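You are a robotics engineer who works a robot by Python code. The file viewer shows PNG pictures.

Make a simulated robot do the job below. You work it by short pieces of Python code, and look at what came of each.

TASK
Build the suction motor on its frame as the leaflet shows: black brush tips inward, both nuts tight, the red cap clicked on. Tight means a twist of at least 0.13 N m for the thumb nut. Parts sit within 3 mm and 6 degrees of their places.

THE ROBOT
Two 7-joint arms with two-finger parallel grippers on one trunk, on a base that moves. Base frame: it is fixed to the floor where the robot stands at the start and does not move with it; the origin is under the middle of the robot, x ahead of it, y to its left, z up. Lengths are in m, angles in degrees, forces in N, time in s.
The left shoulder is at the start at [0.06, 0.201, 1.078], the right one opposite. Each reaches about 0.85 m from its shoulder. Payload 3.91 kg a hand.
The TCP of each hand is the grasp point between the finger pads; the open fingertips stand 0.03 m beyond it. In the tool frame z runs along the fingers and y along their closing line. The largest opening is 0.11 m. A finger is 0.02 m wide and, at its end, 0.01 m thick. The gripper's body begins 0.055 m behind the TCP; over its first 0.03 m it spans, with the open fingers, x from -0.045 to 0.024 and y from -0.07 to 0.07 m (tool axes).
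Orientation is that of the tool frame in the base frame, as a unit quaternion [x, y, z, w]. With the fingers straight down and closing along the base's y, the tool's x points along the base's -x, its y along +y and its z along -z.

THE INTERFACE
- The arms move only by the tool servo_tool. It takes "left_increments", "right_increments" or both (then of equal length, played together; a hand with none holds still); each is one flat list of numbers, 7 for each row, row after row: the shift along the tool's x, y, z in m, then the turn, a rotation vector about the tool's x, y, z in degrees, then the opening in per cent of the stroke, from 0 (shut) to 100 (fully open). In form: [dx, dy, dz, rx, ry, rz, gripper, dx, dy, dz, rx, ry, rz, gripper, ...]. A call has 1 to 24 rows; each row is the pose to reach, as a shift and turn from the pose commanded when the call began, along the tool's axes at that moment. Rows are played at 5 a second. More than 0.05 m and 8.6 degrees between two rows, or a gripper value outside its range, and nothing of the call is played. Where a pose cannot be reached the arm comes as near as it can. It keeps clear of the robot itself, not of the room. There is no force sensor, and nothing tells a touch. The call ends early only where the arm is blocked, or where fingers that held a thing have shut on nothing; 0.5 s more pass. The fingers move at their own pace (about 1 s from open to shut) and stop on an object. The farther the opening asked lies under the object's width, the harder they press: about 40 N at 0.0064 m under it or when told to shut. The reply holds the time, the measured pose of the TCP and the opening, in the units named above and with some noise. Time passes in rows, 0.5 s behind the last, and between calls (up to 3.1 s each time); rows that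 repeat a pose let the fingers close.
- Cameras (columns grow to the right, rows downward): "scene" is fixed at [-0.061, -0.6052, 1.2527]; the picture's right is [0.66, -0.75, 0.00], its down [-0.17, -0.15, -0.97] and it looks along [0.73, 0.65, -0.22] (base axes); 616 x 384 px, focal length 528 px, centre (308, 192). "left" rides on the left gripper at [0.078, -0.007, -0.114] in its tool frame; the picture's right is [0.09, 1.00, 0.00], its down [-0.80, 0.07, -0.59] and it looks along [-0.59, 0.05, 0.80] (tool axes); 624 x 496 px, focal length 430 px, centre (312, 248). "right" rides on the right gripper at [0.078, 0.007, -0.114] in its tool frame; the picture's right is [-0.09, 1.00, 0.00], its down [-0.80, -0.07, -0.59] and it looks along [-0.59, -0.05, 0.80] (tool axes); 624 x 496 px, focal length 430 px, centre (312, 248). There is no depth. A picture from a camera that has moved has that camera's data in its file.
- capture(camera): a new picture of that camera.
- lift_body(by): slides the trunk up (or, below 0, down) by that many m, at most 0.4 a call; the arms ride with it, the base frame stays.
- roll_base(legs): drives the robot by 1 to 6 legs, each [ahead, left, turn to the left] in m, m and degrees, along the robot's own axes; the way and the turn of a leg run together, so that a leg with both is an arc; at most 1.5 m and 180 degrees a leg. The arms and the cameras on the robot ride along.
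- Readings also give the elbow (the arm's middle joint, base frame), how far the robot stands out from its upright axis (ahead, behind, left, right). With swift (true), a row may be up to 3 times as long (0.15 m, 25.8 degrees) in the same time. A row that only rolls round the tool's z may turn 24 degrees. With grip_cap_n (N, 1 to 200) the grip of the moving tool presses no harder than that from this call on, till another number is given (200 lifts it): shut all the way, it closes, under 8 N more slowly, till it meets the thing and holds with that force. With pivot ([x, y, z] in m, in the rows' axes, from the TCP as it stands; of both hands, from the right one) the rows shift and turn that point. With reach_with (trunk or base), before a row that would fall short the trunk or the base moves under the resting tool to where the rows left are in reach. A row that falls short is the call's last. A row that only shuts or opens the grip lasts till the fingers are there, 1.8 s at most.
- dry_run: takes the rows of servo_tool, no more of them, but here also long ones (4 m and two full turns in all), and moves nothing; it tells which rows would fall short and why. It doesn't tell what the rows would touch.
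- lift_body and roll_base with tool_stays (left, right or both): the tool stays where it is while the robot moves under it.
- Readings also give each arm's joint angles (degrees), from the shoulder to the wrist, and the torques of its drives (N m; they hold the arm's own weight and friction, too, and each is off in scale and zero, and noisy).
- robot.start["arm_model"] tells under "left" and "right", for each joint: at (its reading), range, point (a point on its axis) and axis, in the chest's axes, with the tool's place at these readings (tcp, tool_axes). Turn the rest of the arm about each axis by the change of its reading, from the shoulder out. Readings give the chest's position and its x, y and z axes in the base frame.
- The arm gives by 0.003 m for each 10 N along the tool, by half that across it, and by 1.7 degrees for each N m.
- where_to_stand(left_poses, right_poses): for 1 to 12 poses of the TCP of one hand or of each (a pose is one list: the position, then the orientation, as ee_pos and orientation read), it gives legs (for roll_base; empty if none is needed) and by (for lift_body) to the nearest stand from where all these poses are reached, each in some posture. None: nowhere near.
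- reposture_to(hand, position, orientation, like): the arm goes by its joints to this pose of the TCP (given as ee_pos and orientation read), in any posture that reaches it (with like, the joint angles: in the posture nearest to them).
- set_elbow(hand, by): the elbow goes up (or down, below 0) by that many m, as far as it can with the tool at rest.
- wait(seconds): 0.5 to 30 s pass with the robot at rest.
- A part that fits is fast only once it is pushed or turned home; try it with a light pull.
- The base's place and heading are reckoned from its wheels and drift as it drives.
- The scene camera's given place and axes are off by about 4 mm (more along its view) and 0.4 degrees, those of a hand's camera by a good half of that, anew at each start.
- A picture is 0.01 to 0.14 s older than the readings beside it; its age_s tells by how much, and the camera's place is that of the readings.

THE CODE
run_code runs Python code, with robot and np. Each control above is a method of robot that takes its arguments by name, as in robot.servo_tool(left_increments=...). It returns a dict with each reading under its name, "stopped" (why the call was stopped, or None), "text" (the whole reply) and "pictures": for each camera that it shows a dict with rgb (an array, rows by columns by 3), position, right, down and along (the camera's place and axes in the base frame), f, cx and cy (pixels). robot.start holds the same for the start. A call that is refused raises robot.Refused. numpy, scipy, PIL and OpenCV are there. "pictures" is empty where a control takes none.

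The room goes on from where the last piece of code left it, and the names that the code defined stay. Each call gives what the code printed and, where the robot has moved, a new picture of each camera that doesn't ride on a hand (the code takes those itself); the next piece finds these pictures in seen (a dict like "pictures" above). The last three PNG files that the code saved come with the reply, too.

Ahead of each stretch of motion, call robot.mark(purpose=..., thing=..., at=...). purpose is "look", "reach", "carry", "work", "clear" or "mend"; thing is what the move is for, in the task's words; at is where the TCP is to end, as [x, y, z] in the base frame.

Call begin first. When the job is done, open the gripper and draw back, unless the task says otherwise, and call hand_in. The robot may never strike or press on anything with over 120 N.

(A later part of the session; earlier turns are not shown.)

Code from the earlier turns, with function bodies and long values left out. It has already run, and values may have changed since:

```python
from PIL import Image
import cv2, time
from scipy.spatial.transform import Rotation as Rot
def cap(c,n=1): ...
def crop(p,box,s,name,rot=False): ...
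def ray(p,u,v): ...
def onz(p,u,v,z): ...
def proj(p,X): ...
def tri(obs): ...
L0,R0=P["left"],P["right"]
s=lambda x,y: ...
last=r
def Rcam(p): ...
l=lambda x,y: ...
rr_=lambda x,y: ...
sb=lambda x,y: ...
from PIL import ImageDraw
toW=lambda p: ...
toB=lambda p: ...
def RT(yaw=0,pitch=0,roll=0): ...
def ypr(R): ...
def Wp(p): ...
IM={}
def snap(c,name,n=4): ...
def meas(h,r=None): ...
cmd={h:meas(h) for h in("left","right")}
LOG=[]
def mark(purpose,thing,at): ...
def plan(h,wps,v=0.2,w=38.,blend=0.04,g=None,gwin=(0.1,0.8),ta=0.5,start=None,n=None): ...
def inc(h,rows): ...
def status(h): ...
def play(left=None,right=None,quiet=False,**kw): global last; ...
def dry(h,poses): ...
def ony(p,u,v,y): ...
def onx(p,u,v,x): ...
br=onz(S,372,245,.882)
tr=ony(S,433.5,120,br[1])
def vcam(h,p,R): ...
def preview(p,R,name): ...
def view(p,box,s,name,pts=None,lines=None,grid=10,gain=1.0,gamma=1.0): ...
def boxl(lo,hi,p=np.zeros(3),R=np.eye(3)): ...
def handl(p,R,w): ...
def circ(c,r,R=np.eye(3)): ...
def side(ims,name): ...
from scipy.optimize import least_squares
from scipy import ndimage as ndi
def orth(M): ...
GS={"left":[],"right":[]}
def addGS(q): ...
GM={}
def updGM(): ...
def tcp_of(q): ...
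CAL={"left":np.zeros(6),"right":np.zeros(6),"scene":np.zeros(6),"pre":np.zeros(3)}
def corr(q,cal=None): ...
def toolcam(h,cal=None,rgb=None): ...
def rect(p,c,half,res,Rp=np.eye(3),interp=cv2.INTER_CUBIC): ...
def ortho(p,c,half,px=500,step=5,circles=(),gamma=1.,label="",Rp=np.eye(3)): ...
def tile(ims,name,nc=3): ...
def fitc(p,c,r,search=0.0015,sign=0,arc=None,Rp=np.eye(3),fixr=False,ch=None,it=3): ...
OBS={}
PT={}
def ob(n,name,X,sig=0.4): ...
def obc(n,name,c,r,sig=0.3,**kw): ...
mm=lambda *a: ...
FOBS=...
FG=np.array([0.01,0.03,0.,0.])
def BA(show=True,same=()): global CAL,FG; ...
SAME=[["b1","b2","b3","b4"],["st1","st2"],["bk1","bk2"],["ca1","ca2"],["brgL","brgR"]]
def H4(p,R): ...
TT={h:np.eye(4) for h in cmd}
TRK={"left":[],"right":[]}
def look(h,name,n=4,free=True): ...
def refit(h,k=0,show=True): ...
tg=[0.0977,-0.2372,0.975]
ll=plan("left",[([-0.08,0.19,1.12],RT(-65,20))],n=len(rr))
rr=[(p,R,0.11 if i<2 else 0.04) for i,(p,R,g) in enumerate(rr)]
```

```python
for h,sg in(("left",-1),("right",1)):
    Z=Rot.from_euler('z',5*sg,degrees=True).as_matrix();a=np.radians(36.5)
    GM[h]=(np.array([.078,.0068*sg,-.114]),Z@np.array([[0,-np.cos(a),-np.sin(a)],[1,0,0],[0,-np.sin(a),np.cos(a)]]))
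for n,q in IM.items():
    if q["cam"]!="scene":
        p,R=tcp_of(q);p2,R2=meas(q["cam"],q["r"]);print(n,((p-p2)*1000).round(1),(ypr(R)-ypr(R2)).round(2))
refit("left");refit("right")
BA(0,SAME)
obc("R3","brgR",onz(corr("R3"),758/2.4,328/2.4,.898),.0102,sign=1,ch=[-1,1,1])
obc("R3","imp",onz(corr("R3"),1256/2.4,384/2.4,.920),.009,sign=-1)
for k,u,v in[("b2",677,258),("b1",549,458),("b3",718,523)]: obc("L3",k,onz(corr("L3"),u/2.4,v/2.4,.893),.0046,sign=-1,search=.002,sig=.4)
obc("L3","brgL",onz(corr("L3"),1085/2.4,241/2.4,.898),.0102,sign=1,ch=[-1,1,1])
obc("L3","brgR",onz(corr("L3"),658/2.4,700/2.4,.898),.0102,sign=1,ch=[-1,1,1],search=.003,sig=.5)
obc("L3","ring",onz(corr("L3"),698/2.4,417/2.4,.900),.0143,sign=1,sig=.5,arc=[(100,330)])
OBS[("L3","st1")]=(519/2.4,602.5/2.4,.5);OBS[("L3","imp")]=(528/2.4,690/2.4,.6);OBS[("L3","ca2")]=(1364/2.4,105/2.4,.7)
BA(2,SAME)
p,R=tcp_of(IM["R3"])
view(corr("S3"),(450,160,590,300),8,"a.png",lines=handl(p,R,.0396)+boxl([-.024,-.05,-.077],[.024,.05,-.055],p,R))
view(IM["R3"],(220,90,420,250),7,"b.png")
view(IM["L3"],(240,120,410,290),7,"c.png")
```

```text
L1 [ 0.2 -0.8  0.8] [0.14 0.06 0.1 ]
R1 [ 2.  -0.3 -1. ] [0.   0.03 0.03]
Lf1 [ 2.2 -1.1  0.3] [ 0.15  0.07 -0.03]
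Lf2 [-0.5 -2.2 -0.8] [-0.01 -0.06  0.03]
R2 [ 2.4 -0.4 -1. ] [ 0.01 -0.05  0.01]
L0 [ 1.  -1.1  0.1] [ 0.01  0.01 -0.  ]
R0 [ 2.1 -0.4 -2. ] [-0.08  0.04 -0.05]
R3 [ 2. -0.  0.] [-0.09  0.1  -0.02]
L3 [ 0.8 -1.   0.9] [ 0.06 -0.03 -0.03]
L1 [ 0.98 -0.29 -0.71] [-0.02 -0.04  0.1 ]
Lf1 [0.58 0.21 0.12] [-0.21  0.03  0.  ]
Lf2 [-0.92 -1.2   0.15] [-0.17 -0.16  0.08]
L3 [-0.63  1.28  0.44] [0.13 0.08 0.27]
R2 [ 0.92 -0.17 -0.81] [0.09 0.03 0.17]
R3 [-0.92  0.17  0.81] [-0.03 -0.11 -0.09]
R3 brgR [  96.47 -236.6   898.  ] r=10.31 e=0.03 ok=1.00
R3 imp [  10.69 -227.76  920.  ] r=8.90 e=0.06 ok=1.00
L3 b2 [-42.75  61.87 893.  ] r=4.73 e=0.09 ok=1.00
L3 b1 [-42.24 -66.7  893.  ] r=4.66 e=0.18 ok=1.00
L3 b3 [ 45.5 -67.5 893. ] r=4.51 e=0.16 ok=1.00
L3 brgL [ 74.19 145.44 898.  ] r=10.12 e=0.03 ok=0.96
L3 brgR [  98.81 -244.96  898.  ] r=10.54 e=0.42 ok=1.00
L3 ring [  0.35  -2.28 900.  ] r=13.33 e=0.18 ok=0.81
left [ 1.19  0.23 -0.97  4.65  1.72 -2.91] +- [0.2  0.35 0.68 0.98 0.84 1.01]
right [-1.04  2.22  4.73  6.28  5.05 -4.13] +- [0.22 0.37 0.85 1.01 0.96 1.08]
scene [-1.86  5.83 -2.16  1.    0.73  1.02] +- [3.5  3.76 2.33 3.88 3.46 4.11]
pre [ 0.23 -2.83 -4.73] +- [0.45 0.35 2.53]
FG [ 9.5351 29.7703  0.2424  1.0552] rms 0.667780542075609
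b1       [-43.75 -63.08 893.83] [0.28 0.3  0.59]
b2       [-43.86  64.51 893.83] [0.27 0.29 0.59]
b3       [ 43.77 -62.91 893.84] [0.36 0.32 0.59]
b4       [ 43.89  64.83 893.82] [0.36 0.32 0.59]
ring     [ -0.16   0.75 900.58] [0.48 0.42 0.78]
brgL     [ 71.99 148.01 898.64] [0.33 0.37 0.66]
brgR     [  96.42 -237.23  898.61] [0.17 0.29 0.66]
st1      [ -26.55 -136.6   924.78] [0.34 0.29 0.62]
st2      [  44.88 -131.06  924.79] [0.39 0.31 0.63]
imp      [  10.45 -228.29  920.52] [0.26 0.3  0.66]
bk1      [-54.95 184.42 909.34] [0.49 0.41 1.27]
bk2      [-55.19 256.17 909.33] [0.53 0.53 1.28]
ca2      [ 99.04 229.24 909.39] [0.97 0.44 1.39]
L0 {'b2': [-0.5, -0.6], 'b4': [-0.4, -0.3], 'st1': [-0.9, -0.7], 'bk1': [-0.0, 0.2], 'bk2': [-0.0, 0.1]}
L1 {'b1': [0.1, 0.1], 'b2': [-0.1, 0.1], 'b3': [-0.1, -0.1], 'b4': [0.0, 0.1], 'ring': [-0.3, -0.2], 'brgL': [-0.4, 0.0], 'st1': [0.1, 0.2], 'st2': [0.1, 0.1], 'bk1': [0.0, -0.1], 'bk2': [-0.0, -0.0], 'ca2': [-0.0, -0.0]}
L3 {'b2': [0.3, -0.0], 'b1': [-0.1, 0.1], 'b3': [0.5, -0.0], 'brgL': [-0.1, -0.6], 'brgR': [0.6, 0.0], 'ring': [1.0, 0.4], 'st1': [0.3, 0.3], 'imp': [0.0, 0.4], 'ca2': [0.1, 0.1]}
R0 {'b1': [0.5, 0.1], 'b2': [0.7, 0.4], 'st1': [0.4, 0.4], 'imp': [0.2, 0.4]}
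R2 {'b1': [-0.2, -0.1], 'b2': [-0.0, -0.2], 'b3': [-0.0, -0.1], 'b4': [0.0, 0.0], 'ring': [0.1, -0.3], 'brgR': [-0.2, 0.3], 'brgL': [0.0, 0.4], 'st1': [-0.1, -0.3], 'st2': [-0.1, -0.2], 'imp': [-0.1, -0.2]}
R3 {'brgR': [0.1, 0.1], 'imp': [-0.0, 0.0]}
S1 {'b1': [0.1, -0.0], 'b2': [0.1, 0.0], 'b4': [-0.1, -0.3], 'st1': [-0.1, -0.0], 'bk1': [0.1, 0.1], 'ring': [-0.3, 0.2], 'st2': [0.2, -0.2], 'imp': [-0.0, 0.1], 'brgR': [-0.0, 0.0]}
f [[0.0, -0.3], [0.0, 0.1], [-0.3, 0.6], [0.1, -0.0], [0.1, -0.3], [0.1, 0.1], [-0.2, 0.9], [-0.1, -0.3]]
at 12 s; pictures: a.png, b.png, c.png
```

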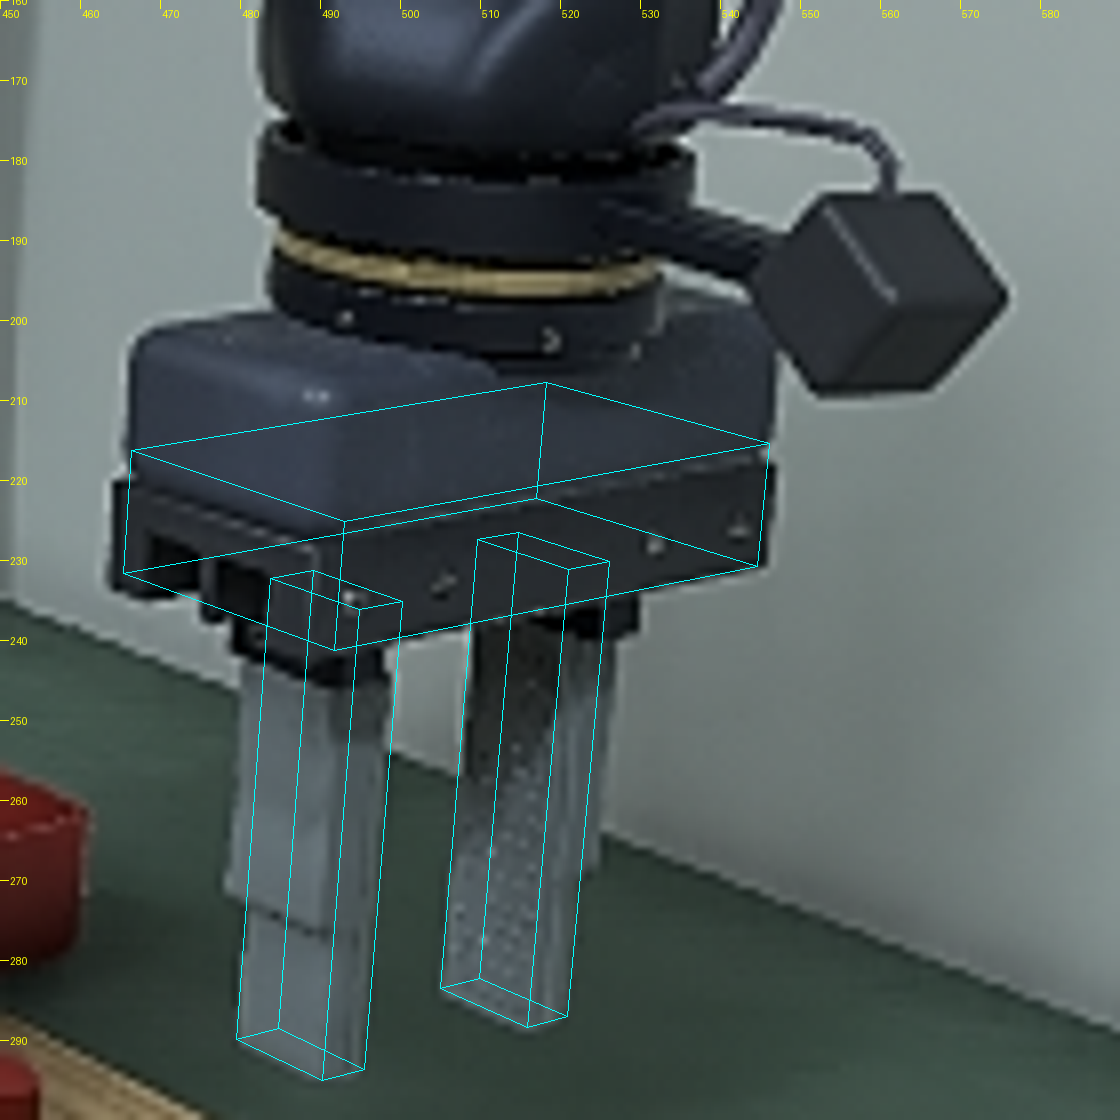

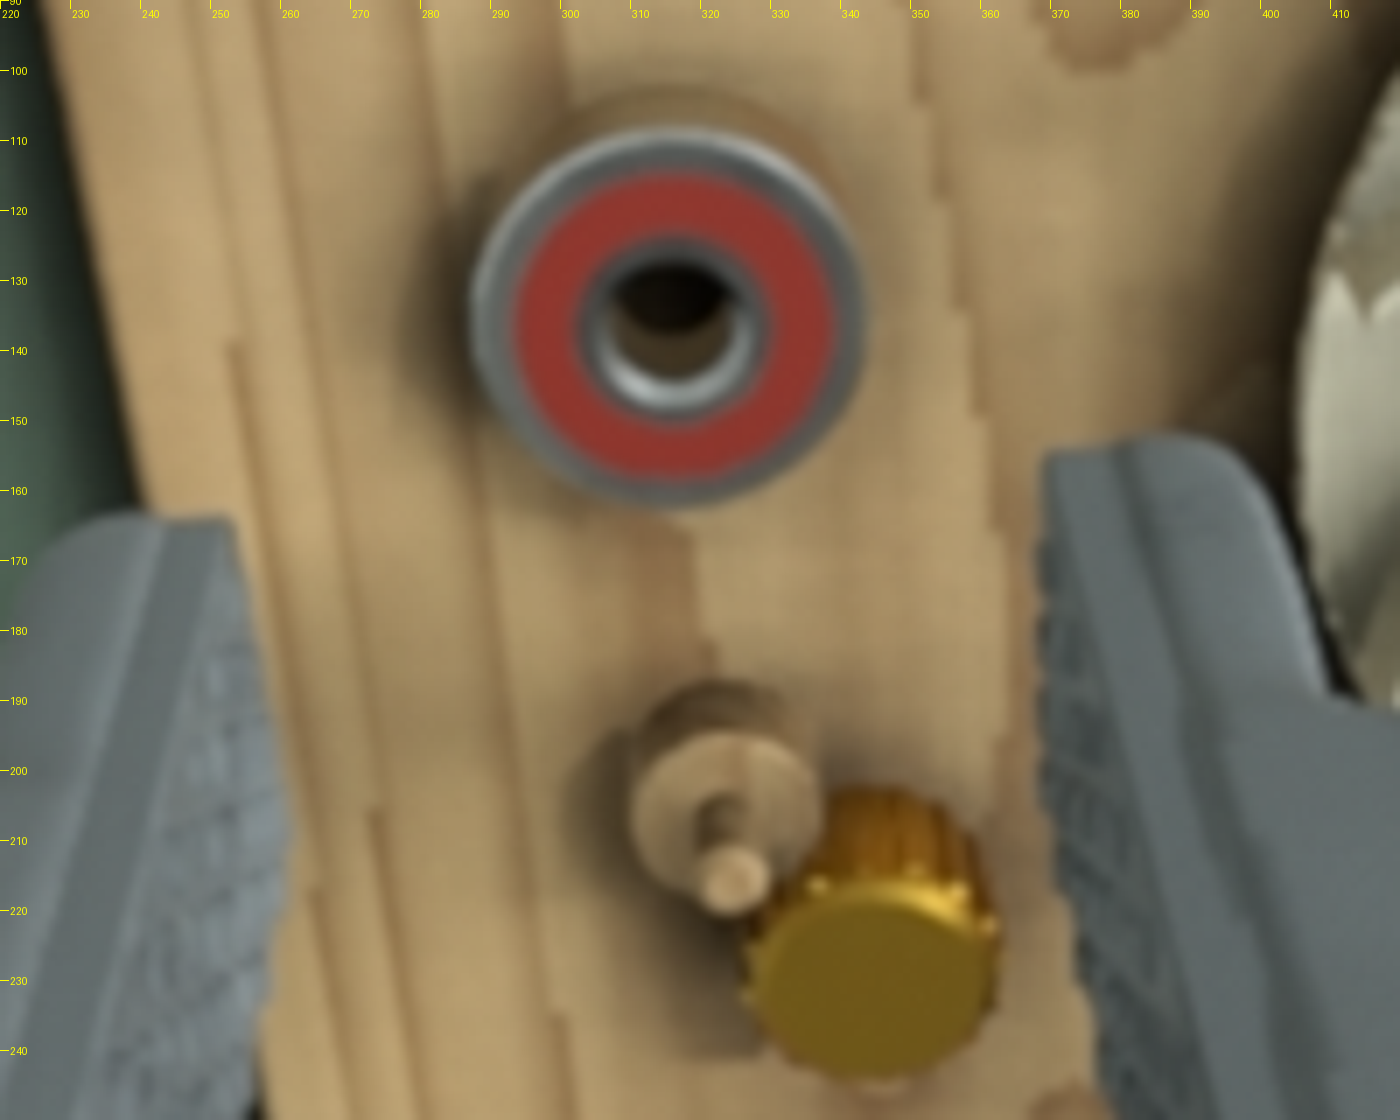

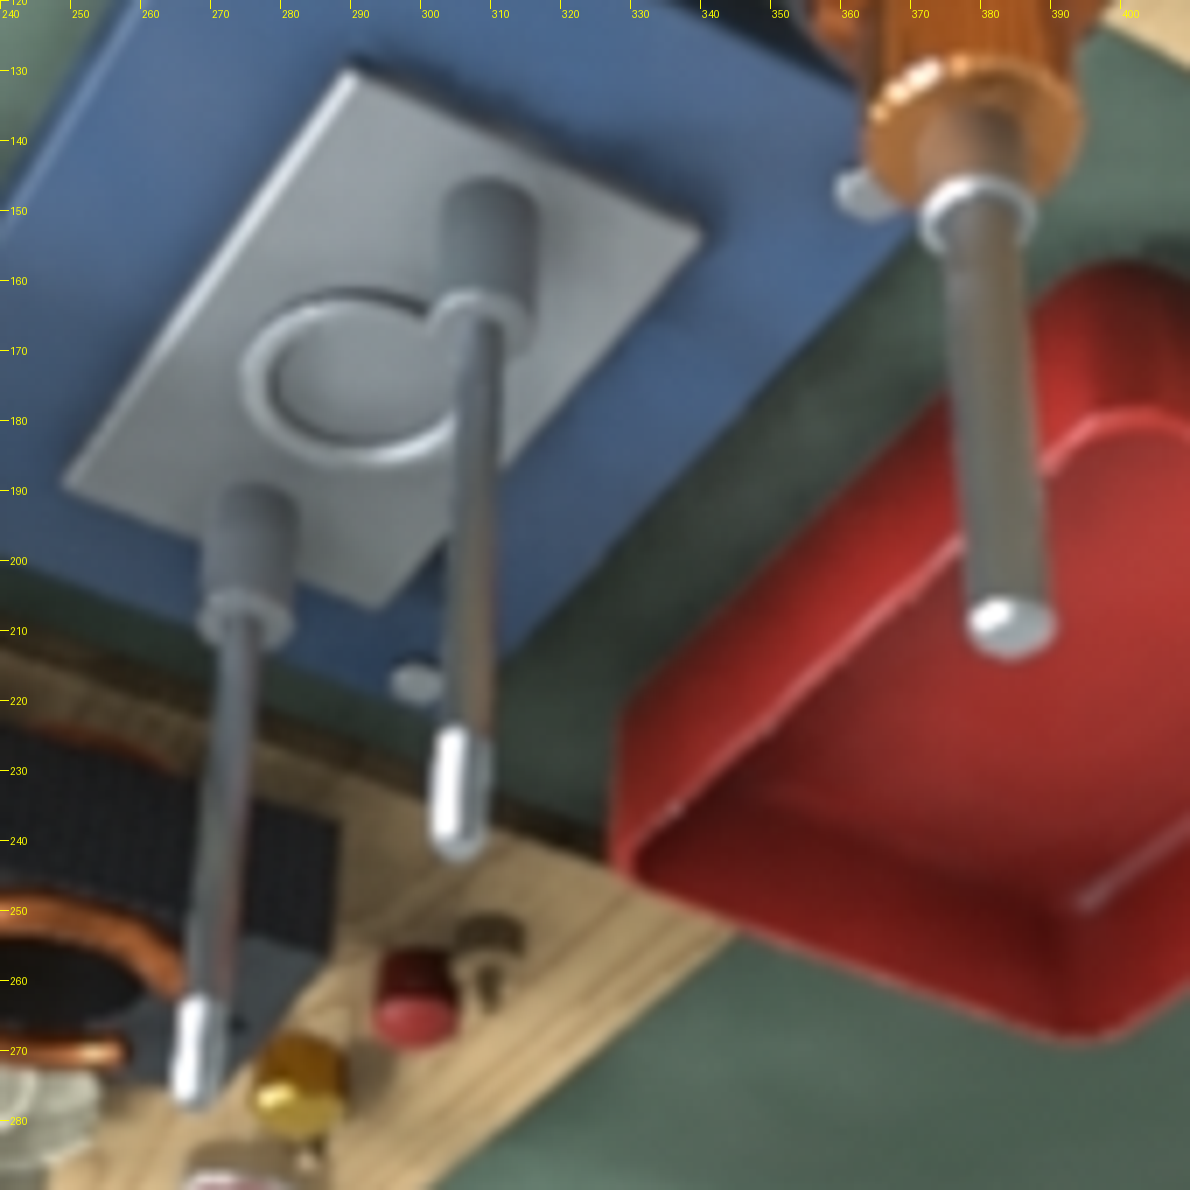

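```python
def edge2d(q,a,b,s=3,sign=0,ch=None,ridge=False):
    a=np.array(a,float);b=np.array(b,float);L=np.linalg.norm(b-a);t=(b-a)/L;nrm=np.array([-t[1],t[0]])
    ts=np.arange(0,L,1.);ss=np.linspace(-s,s,int(20*s)+1)
    uv=a+ts[:,None,None]*t+ss[None,:,None]*nrm-.5;img=q["rgb"].astype(np.float32)
    v=np.stack([ndi.map_coordinates(img[...,j],[uv[...,1],uv[...,0]],order=3,prefilter=False,mode='nearest') for j in range(3)],-1)
    g=np.gradient(v,axis=1);gg=np.linalg.norm(g,axis=2) if sign==0 else sign*(g@np.array(ch or [1,1,1]))
    if ridge: gg=-v.mean(2)
    j=gg.argmax(1);return a+ts[:,None]*t+ss[j][:,None]*nrm,ts,ss[j]
for n,a,b in [("L1",(300,2.5),(620,37.5)),("L0",(5,101),(440,281)),("R2",(140,32),(480,1.5)),("R3",(213,22),(266,295))]:
    pts,ts,o=edge2d(IM[n],a,b,3);m=np.ones(len(ts),bool)
    for k in range(5):
        c=np.polyfit(ts[m],o[m],2);e=o-np.polyval(c,ts);m=abs(e)<max(.3,2*np.median(abs(e)))
    print(n,"sagitta",c[0]*(ts[-1]/2)**2,"inl",m.mean())
FOBS+=[("right",1,-1,.0396,252.8,163.7),("right",1,1,.0396,368.9,154.3)]
FOBS=[f for f in FOBS if f[1]==1]+[f for f in FOBS if f[1]==-1]
ims=[]
for n in["R2","R3"]: ims.append(ortho(corr(n),mm(129,-285,890),.015,380,label=n))
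for n in["L1","L3"]: ims.append(ortho(corr(n),mm(129,101,890),.015,380,label=n))
for n in["L1","L3","R2"]: ims.append(ortho(corr(n),mm(-95,101,890),.015,380,label=n))
ims.append(ortho(corr("R3"),mm(96.4,-237.2,890),.02,380,circles=[(.0964,-.2372,.013)]))
for n in["L1","L3","R2","S1"]: ims.append(ortho(corr(n),mm(-28,47,897),.015,380,label=n))
tile(ims,"a.png",4)
```

```text
L1 sagitta -0.21011129179145713 inl 0.8726708074534162
L0 sagitta 0.04955923315732283 inl 0.9384288747346072
R2 sagitta -0.21407218080942086 inl 0.7923976608187134
R3 sagitta 0.275568788001523 inl 0.6666666666666666
at 12 s; pictures: a.png
```

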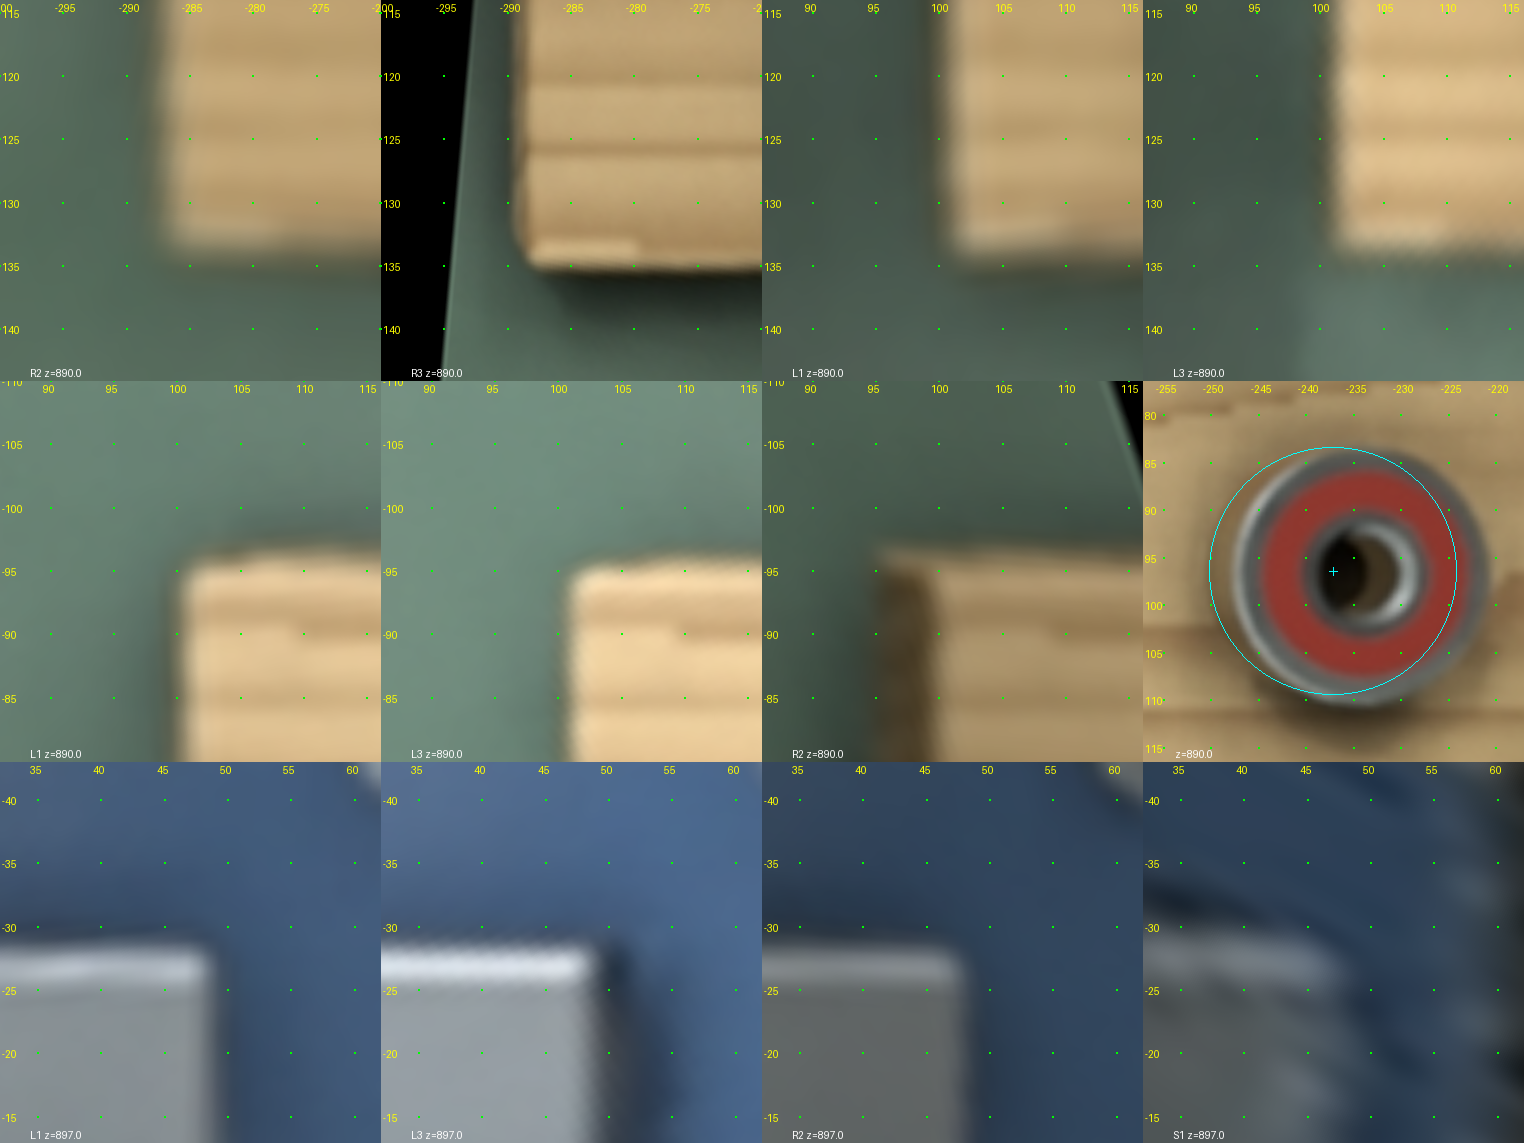

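```python
def pixsize(p,X): return (np.array(X)-p["position"])@p["along"]/p["f"]
def match(a,b,X,half=0.008,search=0.004,res=0.0003,Rp=np.eye(3)):
    A,B=corr(a),corr(b)
    for p in(A,B):
        uv=proj(p,np.array(X)+np.array([[1,1,0],[1,-1,0],[-1,1,0],[-1,-1,0]])@Rp.T*half)
        if uv.min()<1 or uv[:,0].max()>622 or uv[:,1].max()>290: return None
    sa,sb=pixsize(A,X)*.9,pixsize(B,X)*.9;sm=max(sa,sb)
    def prep(p,h,s):
        g=rect(p,X,h+.004,res,Rp).astype(np.float32).mean(2);g=np.log(g+10)
        g=ndi.gaussian_filter(g,np.sqrt(sm**2-s**2+.0002**2)/res);g=g-ndi.gaussian_filter(g,.003/res)
        k=round((h+.004)/res)-round(h/res);return g[k:-k,k:-k]
    T=prep(A,half,sa);I=prep(B,half+search,sb)
    M=cv2.matchTemplate(I,T,cv2.TM_CCOEFF_NORMED);i,j=np.unravel_index(M.argmax(),M.shape)
    if min(i,j)<2 or max(i,j)>M.shape[0]-3:return None
    yy,xx=np.mgrid[-2:3,-2:3];Am=np.c_[np.ones(25),yy.ravel(),xx.ravel(),yy.ravel()**2,yy.ravel()*xx.ravel(),xx.ravel()**2]
    c=np.linalg.lstsq(Am,M[i-2:i+3,j-2:j+3].ravel(),rcond=None)[0];Hh=np.array([[2*c[3],c[4]],[c[4],2*c[5]]]);ev=np.linalg.eigvalsh(-Hh)
    if ev[0]<=0:return None
    d=(np.array([i,j])-np.linalg.solve(Hh,c[1:3])-(M.shape[0]-1)/2)*res
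    return np.array(X)+Rp@np.r_[d,0],M.max(),ev[0]/ev[1]
def automatch(ref,others,pts,tag,thr=0.88,cond=0.12,**kw):
    names=[]
    for k,X in enumerate(pts):
        for b in others:
            m=match(ref,b,X,**kw)
            if m and m[1]>thr and m[2]>cond:
                nm=f"_{tag}{k}";ob(ref,nm,X,.45);ob(b,nm,m[0],.45);names.append(nm)
    print(tag,len(names));return sorted(set(names))
gr=[mm(x,y,889.5) for x in np.linspace(-95,133,17) for y in np.linspace(-286,-100,14)]
gl=[mm(x,y,889.5) for x in np.linspace(-95,133,17) for y in np.linspace(102,288,14)]
TRAY=automatch("R2",["R3","L1","L3","R0"],gr,"tr")+automatch("L1",["L3","R2","L0"],gl,"tl")
up=(tr-br)/np.linalg.norm(tr-br);Rl=np.stack([up,[0,1,0],np.cross(up,[0,1,0])],1)
LF=automatch("Lf2",["Lf1"],[br+up*a+np.array([0,b,0]) for a in np.arange(.09,.28,.02) for b in np.arange(.08,.36,.02)],"lf",Rp=Rl,thr=.95,cond=.25)
SAME.append(TRAY)
t=time.time();BA(2,SAME);print(time.time()-t,np.mean([PT[k][2] for k in TRAY]))
def resid(tag):
    D={}
    for (n,k),o in OBS.items():
        if k.startswith(tag):D.setdefault(n,[]).append(proj(corr(n),PT[k])-o[:2])
    for n,e in D.items():print(n,len(e),np.mean(e,0).round(2),np.std(e,0).round(2))
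resid("_")
```

```text
tr 18
tl 24
lf 20
left [ 1.76 -0.55 -1.16  1.33 -1.89  3.7 ] +- [0.18 0.35 0.64 0.74 0.62 0.59]
right [-0.76  2.57  3.41  8.41  3.22  0.93] +- [0.2  0.35 0.64 0.87 0.87 0.85]
scene [-8.8   5.52 -5.22  2.09  7.41  0.27] +- [3.91 3.84 2.52 3.91 3.84 4.26]
pre [ 0.21 -1.18 -1.82] +- [0.32 0.21 1.13]
FG [ 9.6358 30.1992  0.4878  2.1696] rms 0.7551503657615137
b1       [-44.63 -62.62 894.85] [0.25 0.27 0.51]
b2       [-43.97  64.91 894.87] [0.23 0.26 0.51]
b3       [ 42.78 -63.09 894.88] [0.33 0.31 0.52]
b4       [ 43.76  64.61 894.87] [0.32 0.32 0.52]
ring     [ -0.68   0.82 901.58] [0.46 0.41 0.73]
brgL     [ 72.27 147.52 899.66] [0.33 0.33 0.63]
brgR     [  96.08 -238.02  899.58] [0.19 0.26 0.63]
st1      [ -27.83 -136.31  925.52] [0.35 0.28 0.55]
st2      [  43.58 -131.3   925.54] [0.39 0.31 0.55]
imp      [   9.6  -228.1   920.52] [0.21 0.26 0.59]
bk1      [-54.12 184.57 910.19] [0.46 0.39 1.13]
bk2      [-53.76 256.24 910.18] [0.46 0.5  1.13]
ca2      [100.22 228.2  910.3 ] [0.96 0.4  1.37]
L0 {'b2': [-0.3, -0.5], 'b4': [-0.3, -0.3], 'st1': [-0.8, -0.6], 'bk1': [-0.1, 0.3], 'bk2': [-0.2, 0.3]}
L1 {'b1': [-0.1, 0.3], 'b2': [0.0, 0.0], 'b3': [-0.1, 0.0], 'b4': [0.2, 0.0], 'ring': [-0.2, -0.2], 'brgL': [-0.2, -0.2], 'st1': [-0.0, 0.6], 'st2': [0.1, 0.3], 'bk1': [0.1, -0.1], 'bk2': [0.0, -0.1], 'ca2': [-0.0, -0.1]}
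L3 {'b2': [0.3, -0.0], 'b1': [-0.1, 0.1], 'b3': [0.5, -0.2], 'brgL': [0.0, -0.9], 'brgR': [1.7, 0.0], 'ring': [1.0, 0.3], 'st1': [0.5, 0.3], 'imp': [1.0, -0.1], 'ca2': [0.4, 0.2]}
Lf1 {}
Lf2 {}
R0 {'b1': [0.4, 0.1], 'b2': [0.5, 0.7], 'st1': [0.3, 0.1], 'imp': [-0.0, 0.3]}
R2 {'b1': [-0.0, -0.2], 'b2': [-0.1, -0.2], 'b3': [-0.1, -0.2], 'b4': [-0.1, 0.0], 'ring': [0.0, -0.4], 'brgR': [-0.4, 1.5], 'brgL': [-0.3, 0.3], 'st1': [0.0, -0.5], 'st2': [-0.1, -0.3], 'imp': [0.3, 0.2]}
R3 {'brgR': [0.3, 0.1], 'imp': [0.1, -0.1]}
S1 {'b1': [-0.0, -0.2], 'b2': [0.1, -0.1], 'b4': [-0.2, -0.2], 'st1': [-0.2, -0.0], 'bk1': [0.4, 0.2], 'ring': [-0.4, 0.1], 'st2': [-0.1, -0.0], 'imp': [0.0, 0.4], 'brgR': [0.3, -0.2]}
f [[-0.4, 0.8], [-0.2, -1.0], [-0.0, 0.5], [-0.8, 0.1], [-0.2, 0.0], [0.0, -0.1], [-0.4, -0.1], [0.1, 1.3], [0.1, 0.9], [-0.4, -1.0]]
2.403092384338379 0.8900570206137516
R2 18 [ 0.02 -0.05] [0.21 0.3 ]
R0 11 [0.08 0.01] [0.2  0.28]
L3 17 [0.15 0.07] [0.25 0.39]
L1 17 [-0.19 -0.01] [0.32 0.13]
L0 7 [-0.08 -0.12] [0.3  0.11]
Lf2 20 [-0.04  0.22] [0.01 0.03]
Lf1 20 [ 0.06 -0.2 ] [0.02 0.03]
at 12 s; pictures: none, as the robot has not moved
```

```python
FG=np.array([0.0097,0.03,0.0015,0.0019,0.,0.])
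DP={}
def corr(q,cal=None,dp=None):
    cal=cal or CAL; dp=DP if dp is None else dp; nm=None
    if isinstance(q,str): nm=q;q=IM[q]
    if "Rc" not in q: q["Rc"]=orth(Rcam(q))
    c=cal[q["cam"]]
    if nm in dp:c=c+dp[nm]
    Rc=q["Rc"];pos=q["position"]+Rc@c[:3];Rc=Rc@cv2.Rodrigues(c[3:6])[0]
    if q.get("pre"):
        Z=cv2.Rodrigues(np.array([0,0,cal["pre"][2]]))[0];pos=Z@pos+[cal["pre"][0],cal["pre"][1],0];Rc=Z@Rc
    o=dict(q);o.update(position=pos,right=Rc[:,0],down=Rc[:,1],along=Rc[:,2])
    o["f"]=q["f"]*(1+cal["f"][["left","right","scene"].index(q["cam"])]);return o
CAL["f"]=np.zeros(3)
def BA(show=True,same=None,sp=(1e-5,1e-5),sf=1e-5):
    global CAL,FG,DP
    same=SAME if same is None else same
    from collections import Counter
    cnt=Counter(k for _,k in OBS);names=[k for k in cnt if cnt[k]>=2]
    ims=sorted({n for n,k in OBS if k in names});hi=[n for n in ims if IM[n]["cam"]!="scene"];K=30+6*len(hi)
    def unpack(x): return dict(left=x[0:6],right=x[6:12],scene=x[12:18],pre=x[18:21],f=x[21:24]),x[24:30],{n:x[30+6*i:36+6*i] for i,n in enumerate(hi)},x[K:].reshape(-1,3)
    x0=np.r_[CAL["left"],CAL["right"],CAL["scene"],CAL["pre"],0,0,0,FG,np.zeros(6*len(hi)),np.concatenate([PT[k] for k in names])]
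    by={n:np.array([(names.index(k),*o) for (m,k),o in OBS.items() if m==n and k in names]) for n in ims}
    sg=[[names.index(k) for k in g if k in names] for g in same]
    rob=lambda r:r*np.sqrt(2/(1+np.sqrt(1+r*r)))
    def fun(x,det=False):
        cal,fg,dp,X=unpack(x);o=[];D={}
        for n in ims:
            b=by[n];e=proj(corr(n,cal,dp),X[b[:,0].astype(int)])-b[:,1:3];o.append(rob((e/b[:,3:4]).ravel()*1.5))
            if det:D[n]={names[int(i)]:ee.round(1).tolist() for i,ee in zip(b[:,0],e)}
        tc={h:toolcam(h,cal) for h in GM};D["f"]=[]
        for h,sx,sy,w,u,v in FOBS:
            e=proj(tc[h],[sx*fg[0]+fg[4],sy*(w+fg[2+(h=="right")])/2+fg[5]*(1 if h=="right" else -1),fg[1]])-[u,v];o.append(e/(.4 if sx>0 else .8));D["f"].append(e.round(1).tolist())
        hs=np.array([.0025]*3+[.005]*3)
        o+=[cal["left"]/hs,cal["right"]/hs,cal["scene"]/np.array([.008]*3+[.012]*3),cal["pre"]/np.array([.006,.006,.01]),cal["f"]/sf,(fg-[.0097,.0297,.001,.001,0,0])/np.array([.0005,.0005,.002,.002,.0004,.0003]),[(fg[3]-fg[2]-.0004)/.00015]]
        o+=[dp[n]/np.repeat(sp,3) for n in hi]
        for g in sg:
            if len(g)>1: z=X[g,2];o.append((z-z.mean())/.0001)
        return D if det else np.concatenate(o)
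    so=least_squares(fun,x0,x_scale=1e-3,method='lm')
    CAL,FG,DP,X=unpack(so.x);sd=np.sqrt(np.diag(np.linalg.inv(so.jac.T@so.jac)))
    for k,x in zip(names,X):PT[k]=x
    print("cost",round(so.cost,1),"FG",(FG*1000).round(2))
    if show:
        c2,f2,d2,X2=unpack(sd)
        for k in CAL:print(k,(CAL[k]*1000).round(2),"+-",(c2[k]*1000).round(2))
        for k,x,s in zip(names,X,X2):
            if not k.startswith("_"):print(f"{k:8s}",(x*1000).round(2),(s*1000).round(2))
        if show==2:
            for n,d in fun(so.x,True).items():print(n,(DP[n]*1000).round(1) if n in DP and sp[0]>2e-5 else "",d if n=="f" else {k:v for k,v in d.items() if not k.startswith("_")})
BA(1);BA(0,sf=.01);print(CAL["f"]);BA(2,sp=(.0004,.001))
```

```text
cost 119.1 FG [ 9.67 30.08  1.56  2.19  0.79  0.15]
left [ 1.41 -1.34 -2.78 -0.92 -0.87  5.04] +- [0.3  0.41 0.53 0.63 0.58 0.52]
right [-0.56  1.81  2.57  6.92  2.14  1.29] +- [0.33 0.43 0.53 0.84 0.94 0.64]
scene [-10.53   5.36  -7.46   2.07   8.81  -0.45] +- [2.91 2.97 1.95 3.01 2.84 3.15]
pre [-0.47 -0.98 -0.69] +- [0.28 0.15 0.77]
f [ 0. -0.  0.] +- [0.01 0.01 0.01]
b1       [-44.83 -62.69 894.62] [0.22 0.21 0.49]
b2       [-44.14  65.07 894.63] [0.18 0.2  0.5 ]
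b3       [ 42.75 -63.23 894.67] [0.25 0.24 0.5 ]
b4       [ 43.8   64.71 894.65] [0.25 0.25 0.5 ]
ring     [ -0.7    0.87 901.39] [0.32 0.29 0.61]
brgL     [ 72.68 147.96 899.5 ] [0.24 0.24 0.57]
brgR     [  96.08 -238.66  899.43] [0.2  0.24 0.57]
st1      [ -28.17 -136.51  925.51] [0.27 0.22 0.5 ]
st2      [  43.37 -131.56  925.54] [0.31 0.25 0.51]
imp      [   9.3  -228.61  920.34] [0.21 0.25 0.53]
bk1      [-54.28 185.02 910.  ] [0.33 0.29 0.86]
bk2      [-53.86 256.95 909.99] [0.33 0.37 0.87]
ca2      [101.13 228.92 909.51] [0.67 0.29 1.01]
cost 111.6 FG [ 9.68 30.3   1.62  2.09  1.08  0.18]
[ 0.0038 -0.0044  0.002 ]
cost 50.0 FG [ 9.63 29.78  1.42  1.89  0.16 -0.1 ]
left [ 1.25 -0.26 -2.7   1.08  1.76 -0.93] +- [0.37 0.48 0.64 1.14 1.16 1.  ]
right [-1.15  1.63  3.4   2.01  4.75 -1.34] +- [0.4  0.51 0.63 1.59 1.49 1.01]
scene [-3.43  5.34 -2.26  1.35  2.81  0.51] +- [2.65 2.86 2.08 2.94 2.61 3.06]
pre [-0.82 -2.69 -3.2 ] +- [0.67 0.66 1.45]
f [ 0. -0.  0.] +- [0.01 0.01 0.01]
b1       [-43.31 -62.82 894.59] [0.41 0.31 0.75]
b2       [-43.21  64.96 894.58] [0.43 0.34 0.75]
b3       [ 44.5  -62.9  894.61] [0.45 0.34 0.75]
b4       [ 44.82  65.04 894.59] [0.47 0.38 0.75]
ring     [  0.67   1.02 901.2 ] [0.49 0.38 0.83]
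brgL     [ 73.15 148.58 899.58] [0.48 0.44 0.78]
brgR     [  96.41 -237.57  899.58] [0.44 0.43 0.78]
st1      [ -26.31 -136.61  925.47] [0.41 0.33 0.73]
st2      [  45.31 -131.23  925.48] [0.45 0.35 0.73]
imp      [  10.38 -228.46  921.52] [0.44 0.41 0.72]
bk1      [-54.03 184.86 909.72] [0.54 0.48 1.04]
bk2      [-54.17 256.82 909.71] [0.58 0.61 1.05]
ca2      [101.35 229.96 908.62] [0.84 0.55 1.19]
L0 [-0.1  0.  -0.1 -0.1 -0.6  0.4] {'b2': [-0.1, -0.1], 'b4': [-0.0, -0.1], 'st1': [-0.2, -0.1], 'bk1': [0.0, 0.4], 'bk2': [-0.1, 0.2]}
L1 [-0.1  0.   0.4 -0.4  0.  -0.3] {'b1': [0.1, 0.1], 'b2': [0.1, 0.0], 'b3': [-0.1, -0.1], 'b4': [0.1, 0.1], 'ring': [-0.1, -0.1], 'brgL': [-0.1, 0.1], 'st1': [0.0, 0.1], 'st2': [0.0, -0.0], 'bk1': [0.0, -0.1], 'bk2': [0.0, -0.0], 'ca2': [-0.0, -0.1]}
L3 [ 0.3  0.   0.   0.5  1.  -0.4] {'b2': [0.2, 0.2], 'b1': [-0.3, -0.0], 'b3': [0.2, -0.1], 'brgL': [-0.1, -0.2], 'brgR': [-0.1, -0.4], 'ring': [0.9, 0.3], 'st1': [-0.0, 0.1], 'imp': [-0.6, 0.1], 'ca2': [0.2, 0.1]}
Lf1 [ 0.2 -0.4 -0.2  0.7  0.2  0.2] {}
Lf2 [-0.1  0.4  0.3 -0.8 -0.4  0.2] {}
R0 [ 0.1  0.1 -0.1 -0.1  0.4 -0.5] {'b1': [0.1, -0.1], 'b2': [0.1, 0.1], 'st1': [0.1, 0.1], 'imp': [-0.0, 0.1]}
R2 [-0.2 -0.3 -0.4  0.6 -0.1  0.2] {'b1': [-0.1, 0.0], 'b2': [-0.0, -0.2], 'b3': [-0.0, -0.0], 'b4': [-0.1, -0.1], 'ring': [0.0, -0.2], 'brgR': [-0.0, 0.2], 'brgL': [0.1, 0.2], 'st1': [0.0, -0.1], 'st2': [-0.0, -0.1], 'imp': [0.0, -0.0]}
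R3 [ 0.   0.1  0.1 -0.1  0.   0. ] {'brgR': [0.0, 0.0], 'imp': [-0.0, -0.0]}
S1  {'b1': [0.0, -0.1], 'b2': [-0.0, -0.1], 'b4': [-0.1, -0.3], 'st1': [-0.1, 0.1], 'bk1': [0.1, 0.2], 'ring': [-0.2, 0.1], 'st2': [0.3, -0.1], 'imp': [-0.0, 0.1], 'brgR': [-0.0, 0.0]}
f  [[-0.2, 0.0], [0.2, -0.2], [-0.1, 0.0], [-0.3, 0.4], [0.2, -0.2], [0.2, 0.0], [-0.1, 0.3], [-0.0, 0.2], [0.1, 0.4], [-0.1, -0.7]]
at 12 s; pictures: none, as the robot has not moved
```

```python
SP=(.0004,.001)
def tcp_est(n):
    c=corr(n);tc=toolcam(IM[n]["cam"]);R=Rcam(c)@Rcam(tc).T;return c["position"]-R@tc["position"],R
def sync(h,n,rot=1.0,pos=1.0):
    """take the pose measured in picture n as the present commanded pose"""
    p,R=tcp_est(n);p0,R0=cmd[h]
    R=Rot.from_rotvec(rot*Rot.from_matrix(R@R0.T).as_rotvec()).as_matrix()@R0;p=p0+pos*(p-p0)
    TT[h]=H4(p,R)@np.linalg.inv(H4(p0,R0))@TT[h];cmd[h]=(p,R)
def hold(h,g,n=1): return [(cmd[h][0],cmd[h][1],g)]*n
print("tray z",np.mean([PT[k][2] for k in TRAY]))
sync("right","R3")
tg=mm(96.4,-237.6,924.5)
mark("reach","lower bearing",tg)
play(right=plan("right",[(tg,RT(90))],v=0.08))
look("right","R4")
obc("R4","brgR",PT["brgR"],.0102,sign=1,ch=[-1,1,1])
obc("R4","imp",PT["imp"],.009,sign=-1)
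view(IM["R4"],(0,0,624,330),2.4,"a.png",grid=20)
```

```text
tray z 0.8894385209692874
t=13.6 right meas [  92.6059 -235.6658  923.5   ] ypr [90.32 -0.09  0.07] | err [-3.8  1.9 -1. ] [ 0.32 -0.09  0.07] w=39.6
   q [7.6, 43.0, 8.1, 83.6, -31.1, 57.1, -73.7] tq [-5.28, -14.42, 2.95, -4.43, -0.05, -0.05, -0.03] stopped=None
[R4] tcp [  95.5  -237.63  922.62] ypr [90.33 -0.12  0.11] err [-0.9  -0.03 -1.88] [ 0.33 -0.12  0.11] w=39.6
R4 brgR [  96.56 -237.88  899.58] r=10.44 e=0.43 ok=0.76
R4 imp [  10.4  -228.63  921.52] r=8.20 e=0.39 ok=0.70
at 14 s; pictures: scene, a.png
```

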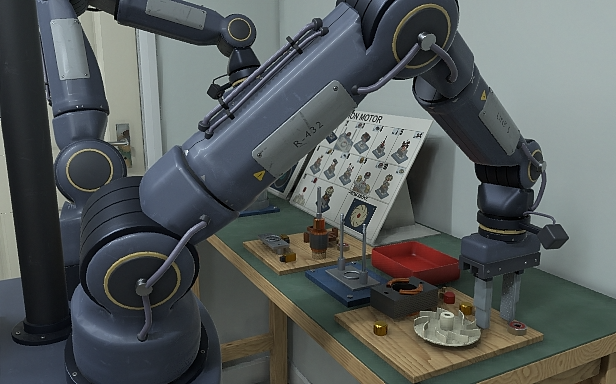

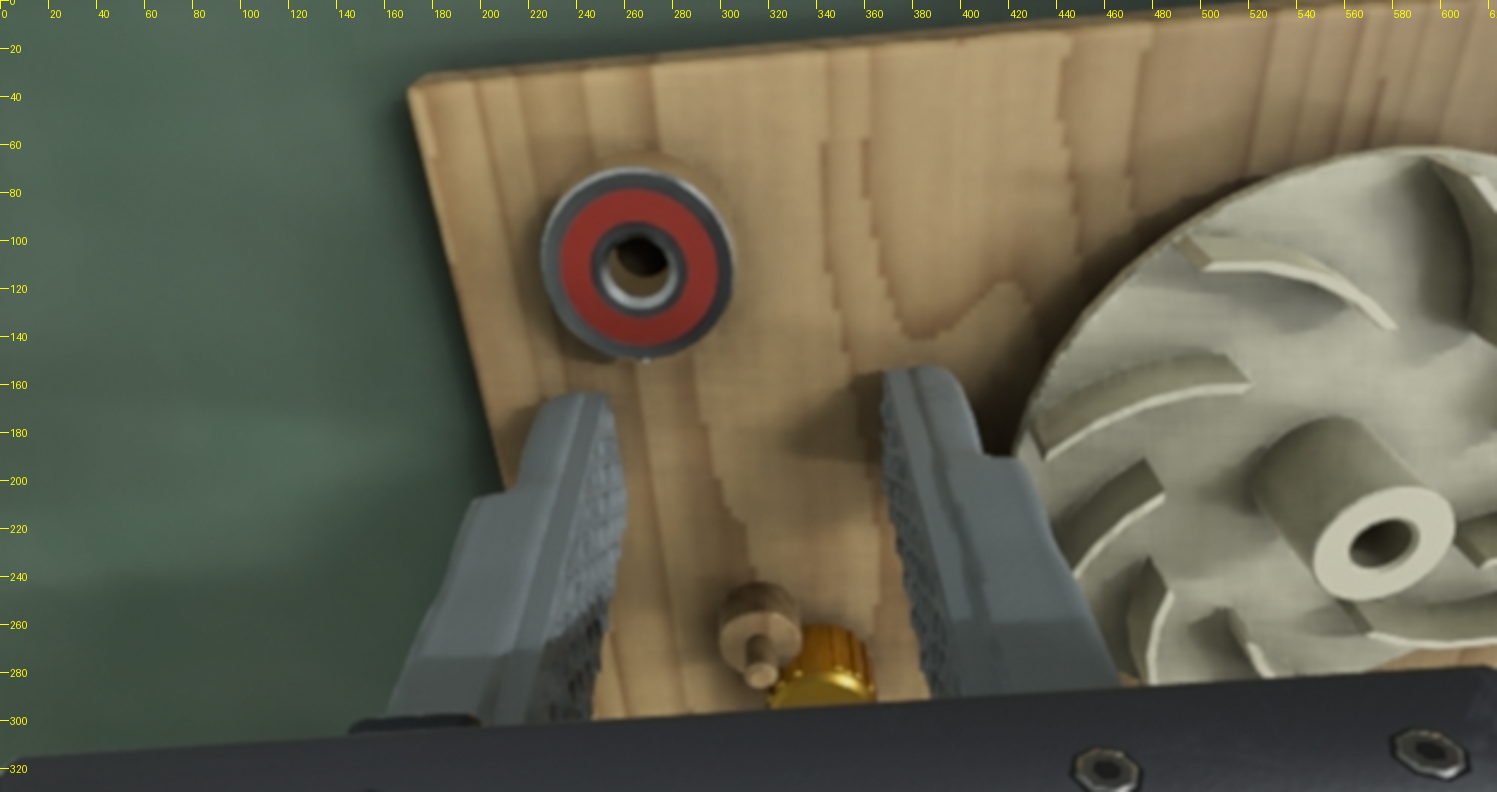

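```python
del OBS[("R4","brgR")],OBS[("R4","imp")]
snap("scene","S4")
c=corr("R4")
print(fitc(c,onz(c,640/2.4,267/2.4,.8996),.0102,sign=1,ch=[-1,1,1]))
print(fitc(c,onz(c,1383/2.4,543/2.4,.9215),.009,sign=-1))
tile([ortho(corr(n),mm(50,-230,889.5),(.095,.075),740,10,label=n) for n in("R3","R4")],"a.png")
tile([view(IM[n],(330,260,560,384),5,None) for n in("S3","S4")],"b.png",1)
print(last["text"])
```

```text
(array([ 0.1081, -0.2673,  0.8996]), np.float64(0.010339516678671794), np.float64(0.030266544818379794), np.float64(1.0))
(array([ 0.0123, -0.2305,  0.9215]), np.float64(0.008869712970181836), np.float64(0.0674100125137361), np.float64(1.0))
time: 13.6
left_ee_pos: [0.6278, 0.1197, 1.1198]
left_orientation: [0.67, 0.722, -0.117, 0.126]
left_width: 0.1101
left_joint angles: [-8.3, -2.4, -1.0, 111.0, -3.3, 63.4, -58.0]
left_joint torques: [-1.11, -4.94, 2.15, -6.73, 0.22, -0.22, -0.05]
left_elbow: [0.3735, 0.3566, 1.3934]
right_ee_pos: [0.637, -0.3412, 0.9235]
right_orientation: [-0.569, 0.823, 0.0, -0.001]
right_width: 0.0396
right_joint angles: [7.6, 43.0, 8.1, 83.6, -31.1, 57.1, -73.7]
right_joint torques: [-5.28, -14.42, 2.95, -4.43, -0.05, -0.05, -0.03]
right_elbow: [0.374, -0.3179, 1.2978]
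right joints allow a turn about the tool's z of: [300.0, -110.0]
trunk travel left (down, up): [-0.522, 0.068]
robot x, y, heading: [0.2147, 0.0773, -20.7]
stands out: [0.598, 0.287, 0.386, 0.385]
chest position: [0.2164, 0.0758, 1.0773]
chest axes: [[0.9357, -0.3529, -0.0018], [0.3529, 0.9357, 0.0], [0.0017, -0.0006, 1.0]]
at 14 s; pictures: a.png, b.png
```

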